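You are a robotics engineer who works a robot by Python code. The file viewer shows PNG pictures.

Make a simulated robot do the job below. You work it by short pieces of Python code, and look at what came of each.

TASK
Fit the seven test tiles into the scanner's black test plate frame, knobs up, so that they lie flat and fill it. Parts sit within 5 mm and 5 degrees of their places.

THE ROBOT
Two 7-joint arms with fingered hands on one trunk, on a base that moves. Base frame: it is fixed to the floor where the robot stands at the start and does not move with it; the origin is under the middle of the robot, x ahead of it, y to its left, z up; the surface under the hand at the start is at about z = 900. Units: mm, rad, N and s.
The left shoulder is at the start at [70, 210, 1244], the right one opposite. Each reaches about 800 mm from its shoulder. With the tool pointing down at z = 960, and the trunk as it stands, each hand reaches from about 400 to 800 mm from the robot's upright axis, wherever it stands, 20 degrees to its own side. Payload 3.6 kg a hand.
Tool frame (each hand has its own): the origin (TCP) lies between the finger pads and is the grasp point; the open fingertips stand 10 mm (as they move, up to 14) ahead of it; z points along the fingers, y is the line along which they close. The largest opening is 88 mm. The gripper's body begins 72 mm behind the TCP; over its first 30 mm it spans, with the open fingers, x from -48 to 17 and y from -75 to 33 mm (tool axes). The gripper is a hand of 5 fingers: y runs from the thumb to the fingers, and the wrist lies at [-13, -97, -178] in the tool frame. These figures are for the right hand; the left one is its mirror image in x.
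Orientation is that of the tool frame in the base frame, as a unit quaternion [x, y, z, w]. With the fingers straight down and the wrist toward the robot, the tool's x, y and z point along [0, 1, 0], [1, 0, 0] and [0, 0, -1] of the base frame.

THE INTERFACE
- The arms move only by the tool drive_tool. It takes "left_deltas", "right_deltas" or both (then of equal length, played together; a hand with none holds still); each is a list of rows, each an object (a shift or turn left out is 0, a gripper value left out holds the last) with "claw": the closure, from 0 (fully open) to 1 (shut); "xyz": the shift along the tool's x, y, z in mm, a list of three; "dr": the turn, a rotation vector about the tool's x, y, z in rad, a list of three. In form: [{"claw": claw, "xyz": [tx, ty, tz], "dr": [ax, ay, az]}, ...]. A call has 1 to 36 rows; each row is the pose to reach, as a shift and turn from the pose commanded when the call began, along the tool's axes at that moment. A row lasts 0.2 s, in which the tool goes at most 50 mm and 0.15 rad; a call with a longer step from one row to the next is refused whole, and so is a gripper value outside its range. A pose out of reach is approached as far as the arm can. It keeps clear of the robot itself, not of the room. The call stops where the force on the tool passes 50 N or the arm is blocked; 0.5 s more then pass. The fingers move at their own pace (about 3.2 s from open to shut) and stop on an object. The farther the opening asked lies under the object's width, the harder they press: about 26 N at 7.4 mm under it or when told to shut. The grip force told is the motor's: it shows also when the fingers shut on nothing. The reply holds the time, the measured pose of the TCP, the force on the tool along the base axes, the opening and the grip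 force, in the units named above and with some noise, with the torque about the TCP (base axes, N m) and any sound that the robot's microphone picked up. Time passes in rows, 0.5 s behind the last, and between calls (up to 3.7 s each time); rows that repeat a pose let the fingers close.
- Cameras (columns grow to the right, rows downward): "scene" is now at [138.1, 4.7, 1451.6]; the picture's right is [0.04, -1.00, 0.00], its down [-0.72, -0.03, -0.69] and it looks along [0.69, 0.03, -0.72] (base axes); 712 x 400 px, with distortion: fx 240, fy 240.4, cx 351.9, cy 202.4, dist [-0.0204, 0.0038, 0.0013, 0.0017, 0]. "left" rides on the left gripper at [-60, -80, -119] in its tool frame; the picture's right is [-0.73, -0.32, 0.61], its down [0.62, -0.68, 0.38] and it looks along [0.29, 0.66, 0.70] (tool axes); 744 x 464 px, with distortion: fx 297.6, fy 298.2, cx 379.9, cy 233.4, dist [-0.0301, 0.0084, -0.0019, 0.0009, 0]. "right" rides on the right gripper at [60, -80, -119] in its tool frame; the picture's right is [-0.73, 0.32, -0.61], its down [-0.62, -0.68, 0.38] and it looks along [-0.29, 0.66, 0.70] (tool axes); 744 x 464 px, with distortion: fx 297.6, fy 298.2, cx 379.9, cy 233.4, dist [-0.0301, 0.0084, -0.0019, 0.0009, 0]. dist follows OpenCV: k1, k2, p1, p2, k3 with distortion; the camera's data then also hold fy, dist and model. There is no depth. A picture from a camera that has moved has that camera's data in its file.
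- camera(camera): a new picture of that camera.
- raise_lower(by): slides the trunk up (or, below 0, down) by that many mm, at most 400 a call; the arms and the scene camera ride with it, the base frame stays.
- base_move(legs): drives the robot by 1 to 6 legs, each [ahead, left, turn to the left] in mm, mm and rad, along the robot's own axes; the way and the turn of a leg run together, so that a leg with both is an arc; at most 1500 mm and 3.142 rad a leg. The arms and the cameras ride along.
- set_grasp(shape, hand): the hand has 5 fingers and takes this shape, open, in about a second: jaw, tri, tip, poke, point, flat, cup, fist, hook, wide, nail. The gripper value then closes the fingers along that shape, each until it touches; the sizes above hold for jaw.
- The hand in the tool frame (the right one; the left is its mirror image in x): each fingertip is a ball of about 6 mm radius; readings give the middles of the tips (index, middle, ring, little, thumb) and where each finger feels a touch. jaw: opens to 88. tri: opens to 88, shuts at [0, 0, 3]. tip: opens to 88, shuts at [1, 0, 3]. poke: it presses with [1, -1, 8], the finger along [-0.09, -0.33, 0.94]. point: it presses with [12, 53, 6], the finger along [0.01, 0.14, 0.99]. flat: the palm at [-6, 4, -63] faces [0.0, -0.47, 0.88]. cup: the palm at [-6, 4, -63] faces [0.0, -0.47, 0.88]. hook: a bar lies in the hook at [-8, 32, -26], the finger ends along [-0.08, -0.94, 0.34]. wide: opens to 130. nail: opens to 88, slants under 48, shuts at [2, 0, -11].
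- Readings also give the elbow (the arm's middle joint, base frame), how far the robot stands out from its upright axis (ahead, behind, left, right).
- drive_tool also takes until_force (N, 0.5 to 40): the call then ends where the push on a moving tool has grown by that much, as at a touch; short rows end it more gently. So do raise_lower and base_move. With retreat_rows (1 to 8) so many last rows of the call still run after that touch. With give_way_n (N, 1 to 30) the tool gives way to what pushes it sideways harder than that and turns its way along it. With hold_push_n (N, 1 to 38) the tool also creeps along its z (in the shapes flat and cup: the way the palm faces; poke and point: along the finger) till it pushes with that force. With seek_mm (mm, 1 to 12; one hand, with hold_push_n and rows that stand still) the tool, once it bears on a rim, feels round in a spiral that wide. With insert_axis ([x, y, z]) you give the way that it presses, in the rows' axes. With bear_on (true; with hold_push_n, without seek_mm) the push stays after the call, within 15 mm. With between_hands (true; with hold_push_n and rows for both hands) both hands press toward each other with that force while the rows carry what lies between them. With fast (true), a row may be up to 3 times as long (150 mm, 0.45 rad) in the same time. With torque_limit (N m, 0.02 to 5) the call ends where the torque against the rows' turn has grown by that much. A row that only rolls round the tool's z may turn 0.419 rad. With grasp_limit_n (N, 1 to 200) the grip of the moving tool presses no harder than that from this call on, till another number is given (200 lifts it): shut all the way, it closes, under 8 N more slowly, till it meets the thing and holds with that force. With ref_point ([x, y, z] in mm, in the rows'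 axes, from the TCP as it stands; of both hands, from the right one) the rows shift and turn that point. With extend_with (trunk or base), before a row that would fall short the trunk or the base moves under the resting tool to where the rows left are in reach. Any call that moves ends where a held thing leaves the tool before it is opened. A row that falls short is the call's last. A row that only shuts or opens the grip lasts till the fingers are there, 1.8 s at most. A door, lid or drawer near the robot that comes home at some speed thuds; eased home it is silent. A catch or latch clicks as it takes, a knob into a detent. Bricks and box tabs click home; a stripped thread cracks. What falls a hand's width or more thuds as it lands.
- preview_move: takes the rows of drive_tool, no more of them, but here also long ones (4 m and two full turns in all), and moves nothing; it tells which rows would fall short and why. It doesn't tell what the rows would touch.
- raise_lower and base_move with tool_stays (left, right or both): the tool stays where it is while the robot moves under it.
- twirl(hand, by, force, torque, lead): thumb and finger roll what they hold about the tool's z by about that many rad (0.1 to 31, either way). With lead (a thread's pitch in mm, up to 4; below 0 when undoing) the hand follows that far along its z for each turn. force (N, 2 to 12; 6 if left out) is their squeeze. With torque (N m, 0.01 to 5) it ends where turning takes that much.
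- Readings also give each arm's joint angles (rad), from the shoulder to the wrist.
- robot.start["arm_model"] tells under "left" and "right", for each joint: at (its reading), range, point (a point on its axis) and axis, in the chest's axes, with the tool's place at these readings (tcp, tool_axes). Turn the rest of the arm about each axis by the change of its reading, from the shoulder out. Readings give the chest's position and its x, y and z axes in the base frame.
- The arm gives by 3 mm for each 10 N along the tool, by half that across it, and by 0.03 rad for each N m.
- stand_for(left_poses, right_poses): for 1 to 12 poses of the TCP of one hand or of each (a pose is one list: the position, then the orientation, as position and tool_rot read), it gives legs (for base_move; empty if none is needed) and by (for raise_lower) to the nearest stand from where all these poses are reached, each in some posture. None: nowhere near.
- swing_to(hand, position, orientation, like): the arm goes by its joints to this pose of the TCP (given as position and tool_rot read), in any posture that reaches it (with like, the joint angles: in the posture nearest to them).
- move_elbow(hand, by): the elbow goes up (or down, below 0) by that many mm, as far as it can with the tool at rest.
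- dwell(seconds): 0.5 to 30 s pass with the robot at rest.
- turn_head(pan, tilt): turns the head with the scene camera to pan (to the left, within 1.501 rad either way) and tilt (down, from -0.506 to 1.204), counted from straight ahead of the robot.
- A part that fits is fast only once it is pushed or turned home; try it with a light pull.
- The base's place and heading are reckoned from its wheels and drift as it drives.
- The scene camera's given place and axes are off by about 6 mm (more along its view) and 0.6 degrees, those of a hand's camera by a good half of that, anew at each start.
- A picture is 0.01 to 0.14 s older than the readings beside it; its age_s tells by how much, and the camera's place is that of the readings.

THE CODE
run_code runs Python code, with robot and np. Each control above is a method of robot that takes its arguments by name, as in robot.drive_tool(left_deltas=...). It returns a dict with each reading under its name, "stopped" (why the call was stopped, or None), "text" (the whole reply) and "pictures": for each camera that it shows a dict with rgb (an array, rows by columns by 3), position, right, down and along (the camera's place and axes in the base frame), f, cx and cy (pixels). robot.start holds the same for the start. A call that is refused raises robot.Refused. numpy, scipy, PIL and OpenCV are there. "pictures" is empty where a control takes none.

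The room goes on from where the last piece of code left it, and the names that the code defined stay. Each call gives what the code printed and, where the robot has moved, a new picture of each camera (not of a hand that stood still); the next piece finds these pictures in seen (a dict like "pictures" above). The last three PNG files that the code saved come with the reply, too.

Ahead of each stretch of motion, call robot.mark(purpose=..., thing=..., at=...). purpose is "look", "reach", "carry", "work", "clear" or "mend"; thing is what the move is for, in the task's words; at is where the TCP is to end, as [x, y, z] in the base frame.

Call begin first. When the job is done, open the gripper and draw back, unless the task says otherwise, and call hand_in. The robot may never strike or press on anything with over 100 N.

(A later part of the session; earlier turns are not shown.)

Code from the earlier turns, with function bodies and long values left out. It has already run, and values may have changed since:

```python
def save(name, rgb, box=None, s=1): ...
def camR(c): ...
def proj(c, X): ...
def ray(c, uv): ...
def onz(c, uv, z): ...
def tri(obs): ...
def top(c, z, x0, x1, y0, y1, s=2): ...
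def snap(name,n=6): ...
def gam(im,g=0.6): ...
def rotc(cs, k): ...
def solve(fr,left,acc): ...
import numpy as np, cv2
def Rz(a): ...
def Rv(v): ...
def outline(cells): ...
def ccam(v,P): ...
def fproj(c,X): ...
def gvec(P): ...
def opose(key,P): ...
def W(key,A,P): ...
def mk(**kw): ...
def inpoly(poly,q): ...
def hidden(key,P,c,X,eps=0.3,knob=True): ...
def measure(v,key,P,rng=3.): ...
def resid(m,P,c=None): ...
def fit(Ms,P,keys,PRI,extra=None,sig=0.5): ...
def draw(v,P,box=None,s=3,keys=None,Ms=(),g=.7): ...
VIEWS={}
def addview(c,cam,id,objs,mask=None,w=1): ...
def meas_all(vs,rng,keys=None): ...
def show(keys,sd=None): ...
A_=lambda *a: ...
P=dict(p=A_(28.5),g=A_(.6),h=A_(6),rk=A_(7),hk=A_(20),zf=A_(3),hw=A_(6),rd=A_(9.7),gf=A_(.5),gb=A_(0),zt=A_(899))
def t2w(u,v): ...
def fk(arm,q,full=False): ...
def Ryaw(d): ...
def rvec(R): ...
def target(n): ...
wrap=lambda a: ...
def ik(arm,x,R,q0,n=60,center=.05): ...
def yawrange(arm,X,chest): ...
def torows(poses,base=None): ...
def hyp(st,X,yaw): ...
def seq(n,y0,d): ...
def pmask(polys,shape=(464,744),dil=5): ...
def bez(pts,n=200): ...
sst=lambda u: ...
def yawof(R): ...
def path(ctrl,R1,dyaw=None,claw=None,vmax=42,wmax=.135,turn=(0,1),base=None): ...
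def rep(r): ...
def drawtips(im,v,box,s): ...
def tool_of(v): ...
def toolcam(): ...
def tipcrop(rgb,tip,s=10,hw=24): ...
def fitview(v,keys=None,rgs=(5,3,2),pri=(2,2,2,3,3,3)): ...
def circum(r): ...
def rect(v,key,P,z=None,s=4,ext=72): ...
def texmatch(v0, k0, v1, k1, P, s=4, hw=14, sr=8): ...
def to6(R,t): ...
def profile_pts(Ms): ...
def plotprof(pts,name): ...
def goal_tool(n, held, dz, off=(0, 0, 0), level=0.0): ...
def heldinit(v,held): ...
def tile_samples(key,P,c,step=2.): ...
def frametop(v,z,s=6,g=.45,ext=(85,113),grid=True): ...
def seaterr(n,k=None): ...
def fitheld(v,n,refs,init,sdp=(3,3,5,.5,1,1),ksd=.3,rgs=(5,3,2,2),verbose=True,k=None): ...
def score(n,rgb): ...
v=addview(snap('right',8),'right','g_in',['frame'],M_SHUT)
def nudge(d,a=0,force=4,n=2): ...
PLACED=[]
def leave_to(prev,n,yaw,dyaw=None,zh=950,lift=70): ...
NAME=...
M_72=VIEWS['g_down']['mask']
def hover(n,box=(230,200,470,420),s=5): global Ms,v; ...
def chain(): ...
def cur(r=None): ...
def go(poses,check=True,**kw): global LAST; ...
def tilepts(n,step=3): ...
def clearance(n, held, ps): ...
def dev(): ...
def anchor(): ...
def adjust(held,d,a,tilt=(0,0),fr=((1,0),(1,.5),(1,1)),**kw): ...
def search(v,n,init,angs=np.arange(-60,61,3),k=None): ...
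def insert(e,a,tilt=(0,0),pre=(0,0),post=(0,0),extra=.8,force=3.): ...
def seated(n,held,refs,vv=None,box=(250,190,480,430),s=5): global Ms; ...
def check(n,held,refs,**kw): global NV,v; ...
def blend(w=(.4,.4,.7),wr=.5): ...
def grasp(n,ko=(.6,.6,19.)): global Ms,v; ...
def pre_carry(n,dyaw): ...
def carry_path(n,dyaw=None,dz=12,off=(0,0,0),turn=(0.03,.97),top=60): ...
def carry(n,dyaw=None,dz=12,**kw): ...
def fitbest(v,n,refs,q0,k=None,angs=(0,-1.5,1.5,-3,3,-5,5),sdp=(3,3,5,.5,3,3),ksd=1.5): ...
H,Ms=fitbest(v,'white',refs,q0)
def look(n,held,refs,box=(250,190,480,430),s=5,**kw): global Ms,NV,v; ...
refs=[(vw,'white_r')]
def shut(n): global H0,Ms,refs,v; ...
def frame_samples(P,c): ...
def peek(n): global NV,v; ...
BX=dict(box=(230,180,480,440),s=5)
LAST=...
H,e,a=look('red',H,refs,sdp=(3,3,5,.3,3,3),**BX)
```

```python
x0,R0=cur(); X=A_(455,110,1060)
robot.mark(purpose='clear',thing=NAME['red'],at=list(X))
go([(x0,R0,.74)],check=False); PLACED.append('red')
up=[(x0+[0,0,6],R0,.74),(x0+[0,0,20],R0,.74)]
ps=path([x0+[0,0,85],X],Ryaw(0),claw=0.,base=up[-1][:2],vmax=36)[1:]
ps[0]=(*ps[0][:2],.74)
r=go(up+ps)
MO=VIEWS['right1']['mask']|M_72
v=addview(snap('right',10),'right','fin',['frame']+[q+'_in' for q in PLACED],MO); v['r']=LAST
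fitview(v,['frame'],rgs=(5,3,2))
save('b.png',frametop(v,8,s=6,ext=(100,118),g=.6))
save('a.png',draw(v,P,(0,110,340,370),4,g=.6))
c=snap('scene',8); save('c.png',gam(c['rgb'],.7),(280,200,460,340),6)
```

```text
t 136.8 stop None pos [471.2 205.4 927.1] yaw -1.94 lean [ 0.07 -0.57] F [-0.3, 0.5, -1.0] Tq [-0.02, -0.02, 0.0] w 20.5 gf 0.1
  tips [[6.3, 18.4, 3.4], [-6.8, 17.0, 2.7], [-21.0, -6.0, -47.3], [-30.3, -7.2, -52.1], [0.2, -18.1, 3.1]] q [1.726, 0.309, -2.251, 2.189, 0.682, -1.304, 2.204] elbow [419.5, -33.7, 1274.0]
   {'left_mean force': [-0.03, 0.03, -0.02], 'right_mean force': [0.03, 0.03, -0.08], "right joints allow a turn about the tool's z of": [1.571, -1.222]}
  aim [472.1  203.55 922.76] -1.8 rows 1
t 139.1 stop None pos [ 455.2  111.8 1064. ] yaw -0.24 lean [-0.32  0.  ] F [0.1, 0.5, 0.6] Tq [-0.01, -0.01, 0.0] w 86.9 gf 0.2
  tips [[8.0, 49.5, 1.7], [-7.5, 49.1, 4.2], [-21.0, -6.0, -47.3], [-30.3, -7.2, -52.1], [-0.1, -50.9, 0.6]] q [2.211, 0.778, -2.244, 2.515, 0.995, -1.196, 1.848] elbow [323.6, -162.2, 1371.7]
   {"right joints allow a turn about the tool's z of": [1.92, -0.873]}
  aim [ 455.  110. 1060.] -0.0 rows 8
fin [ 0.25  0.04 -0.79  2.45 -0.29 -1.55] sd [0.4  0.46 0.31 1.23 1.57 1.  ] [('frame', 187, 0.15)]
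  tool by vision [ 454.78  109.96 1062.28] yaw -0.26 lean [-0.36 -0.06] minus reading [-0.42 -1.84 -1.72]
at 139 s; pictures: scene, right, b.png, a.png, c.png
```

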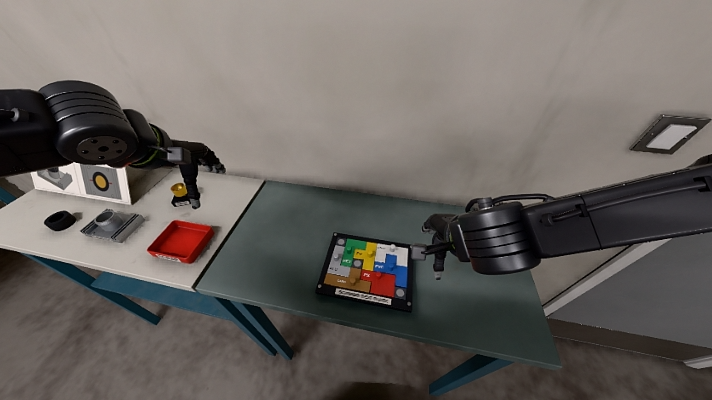

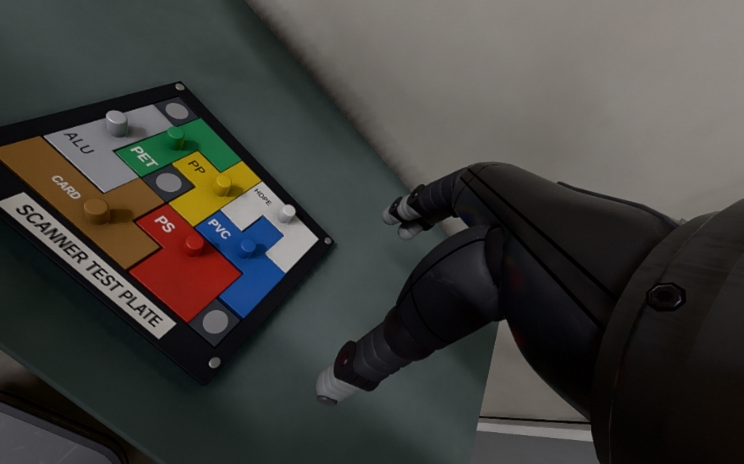

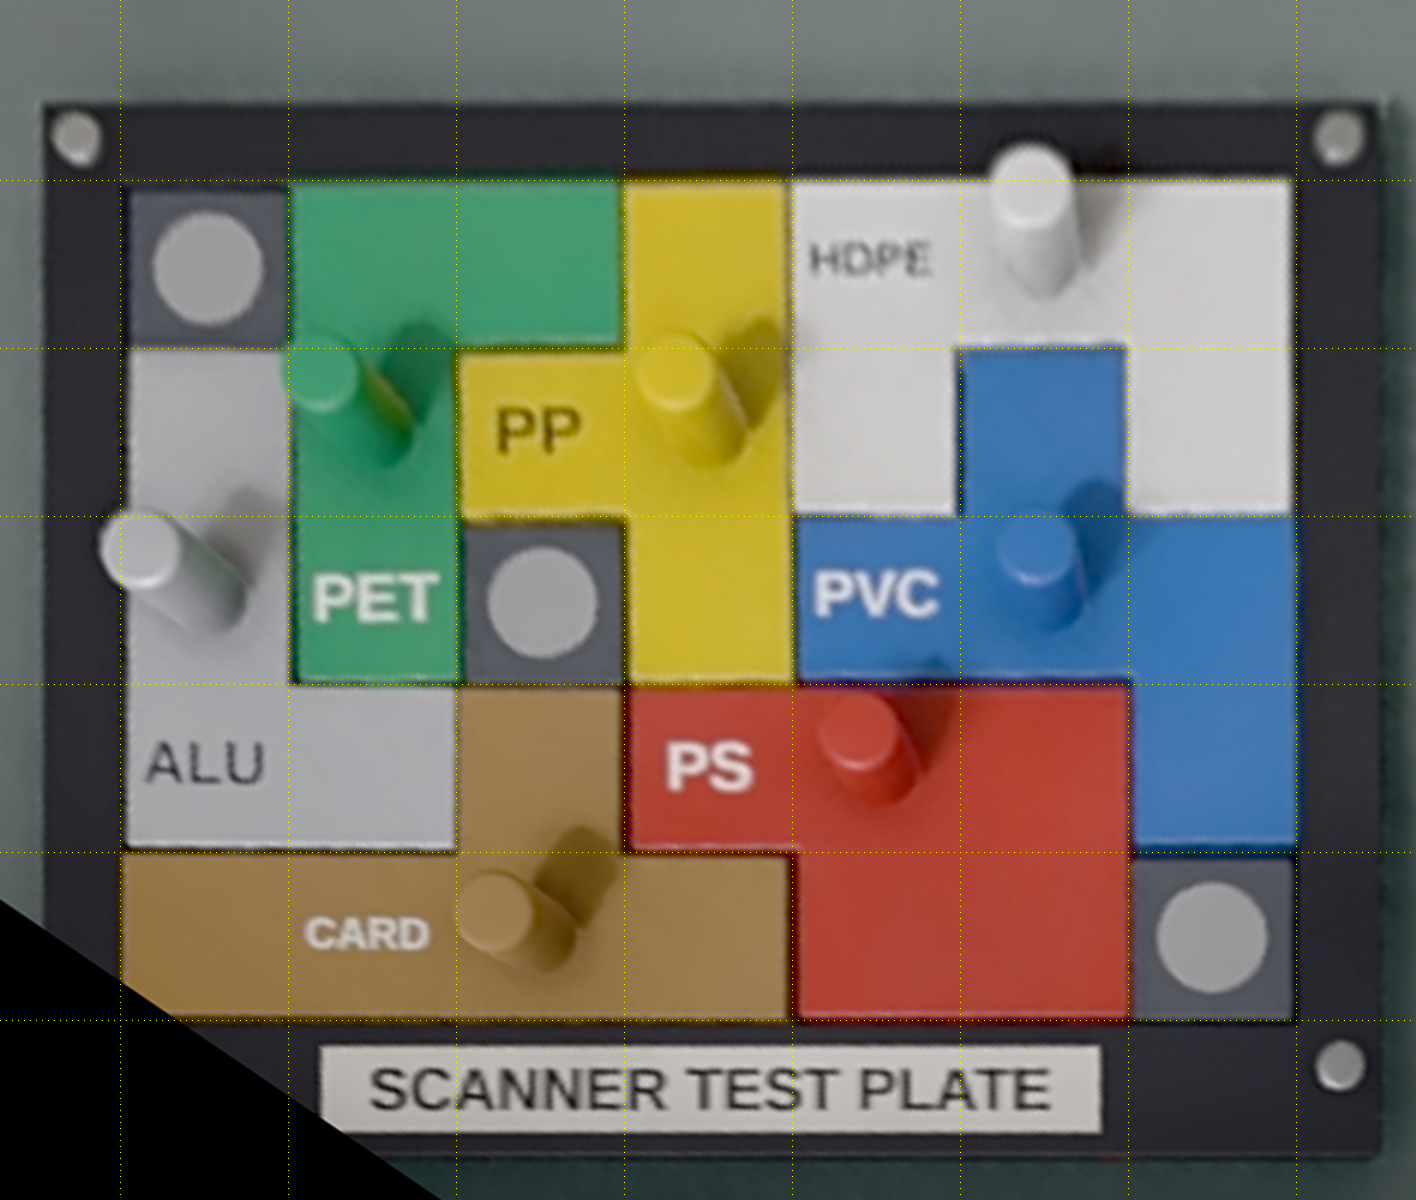

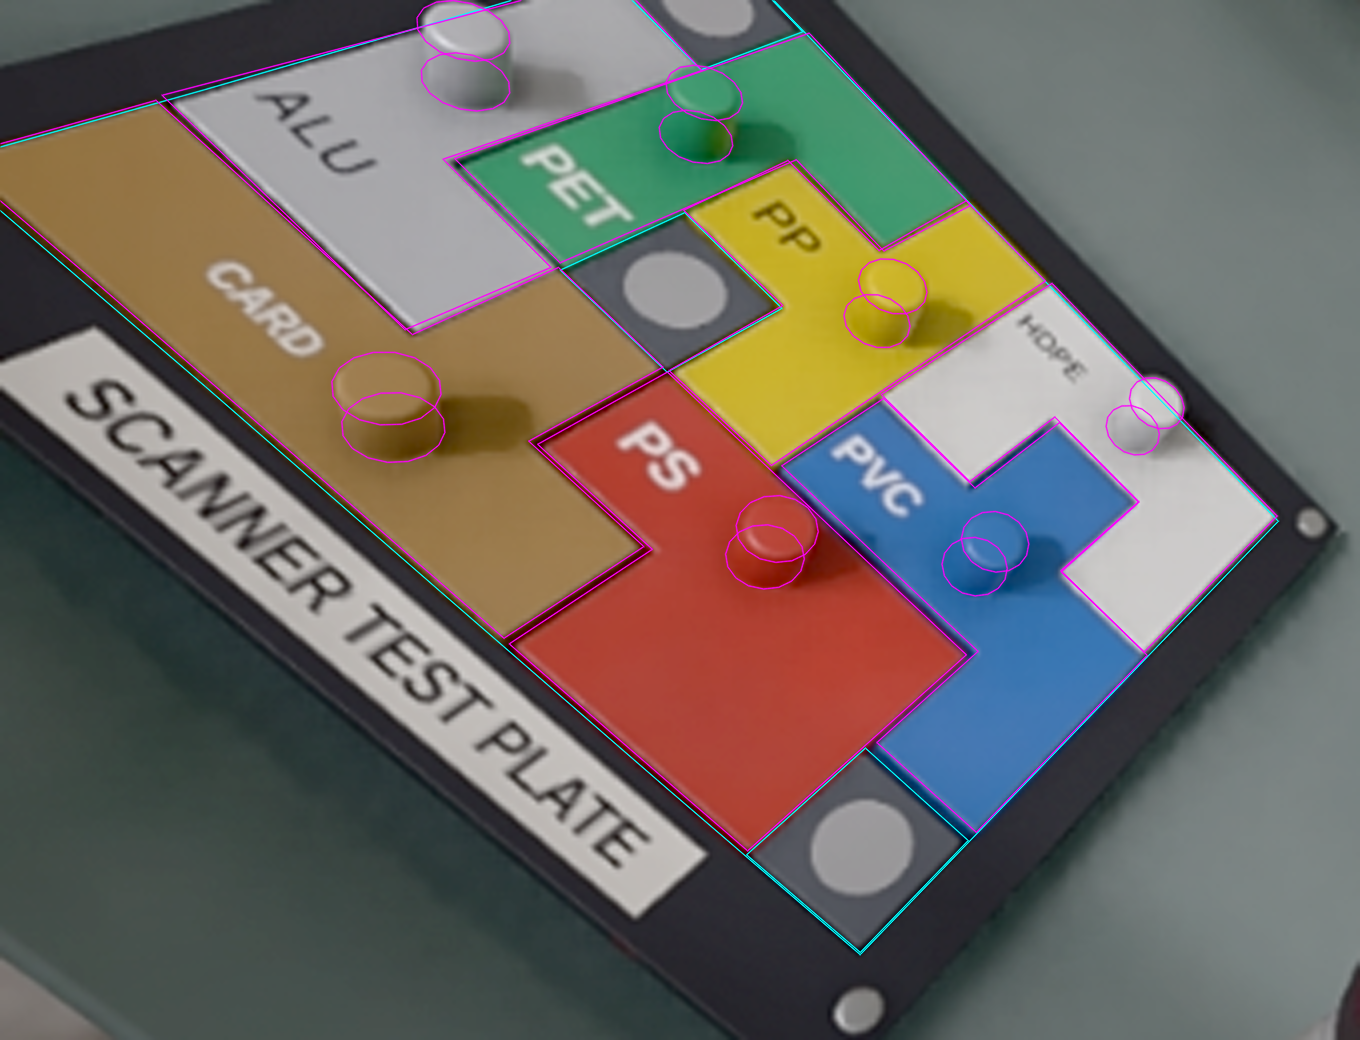

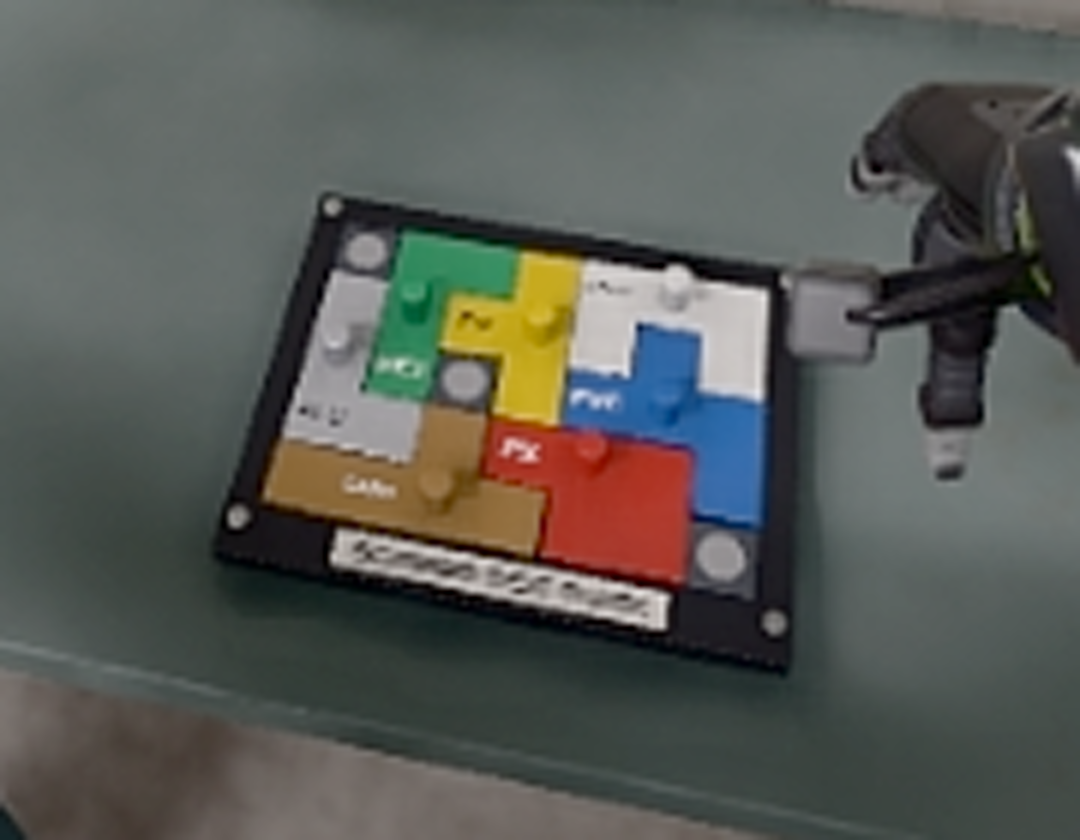

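Request:
hand_in()

```text
Handed in.
```

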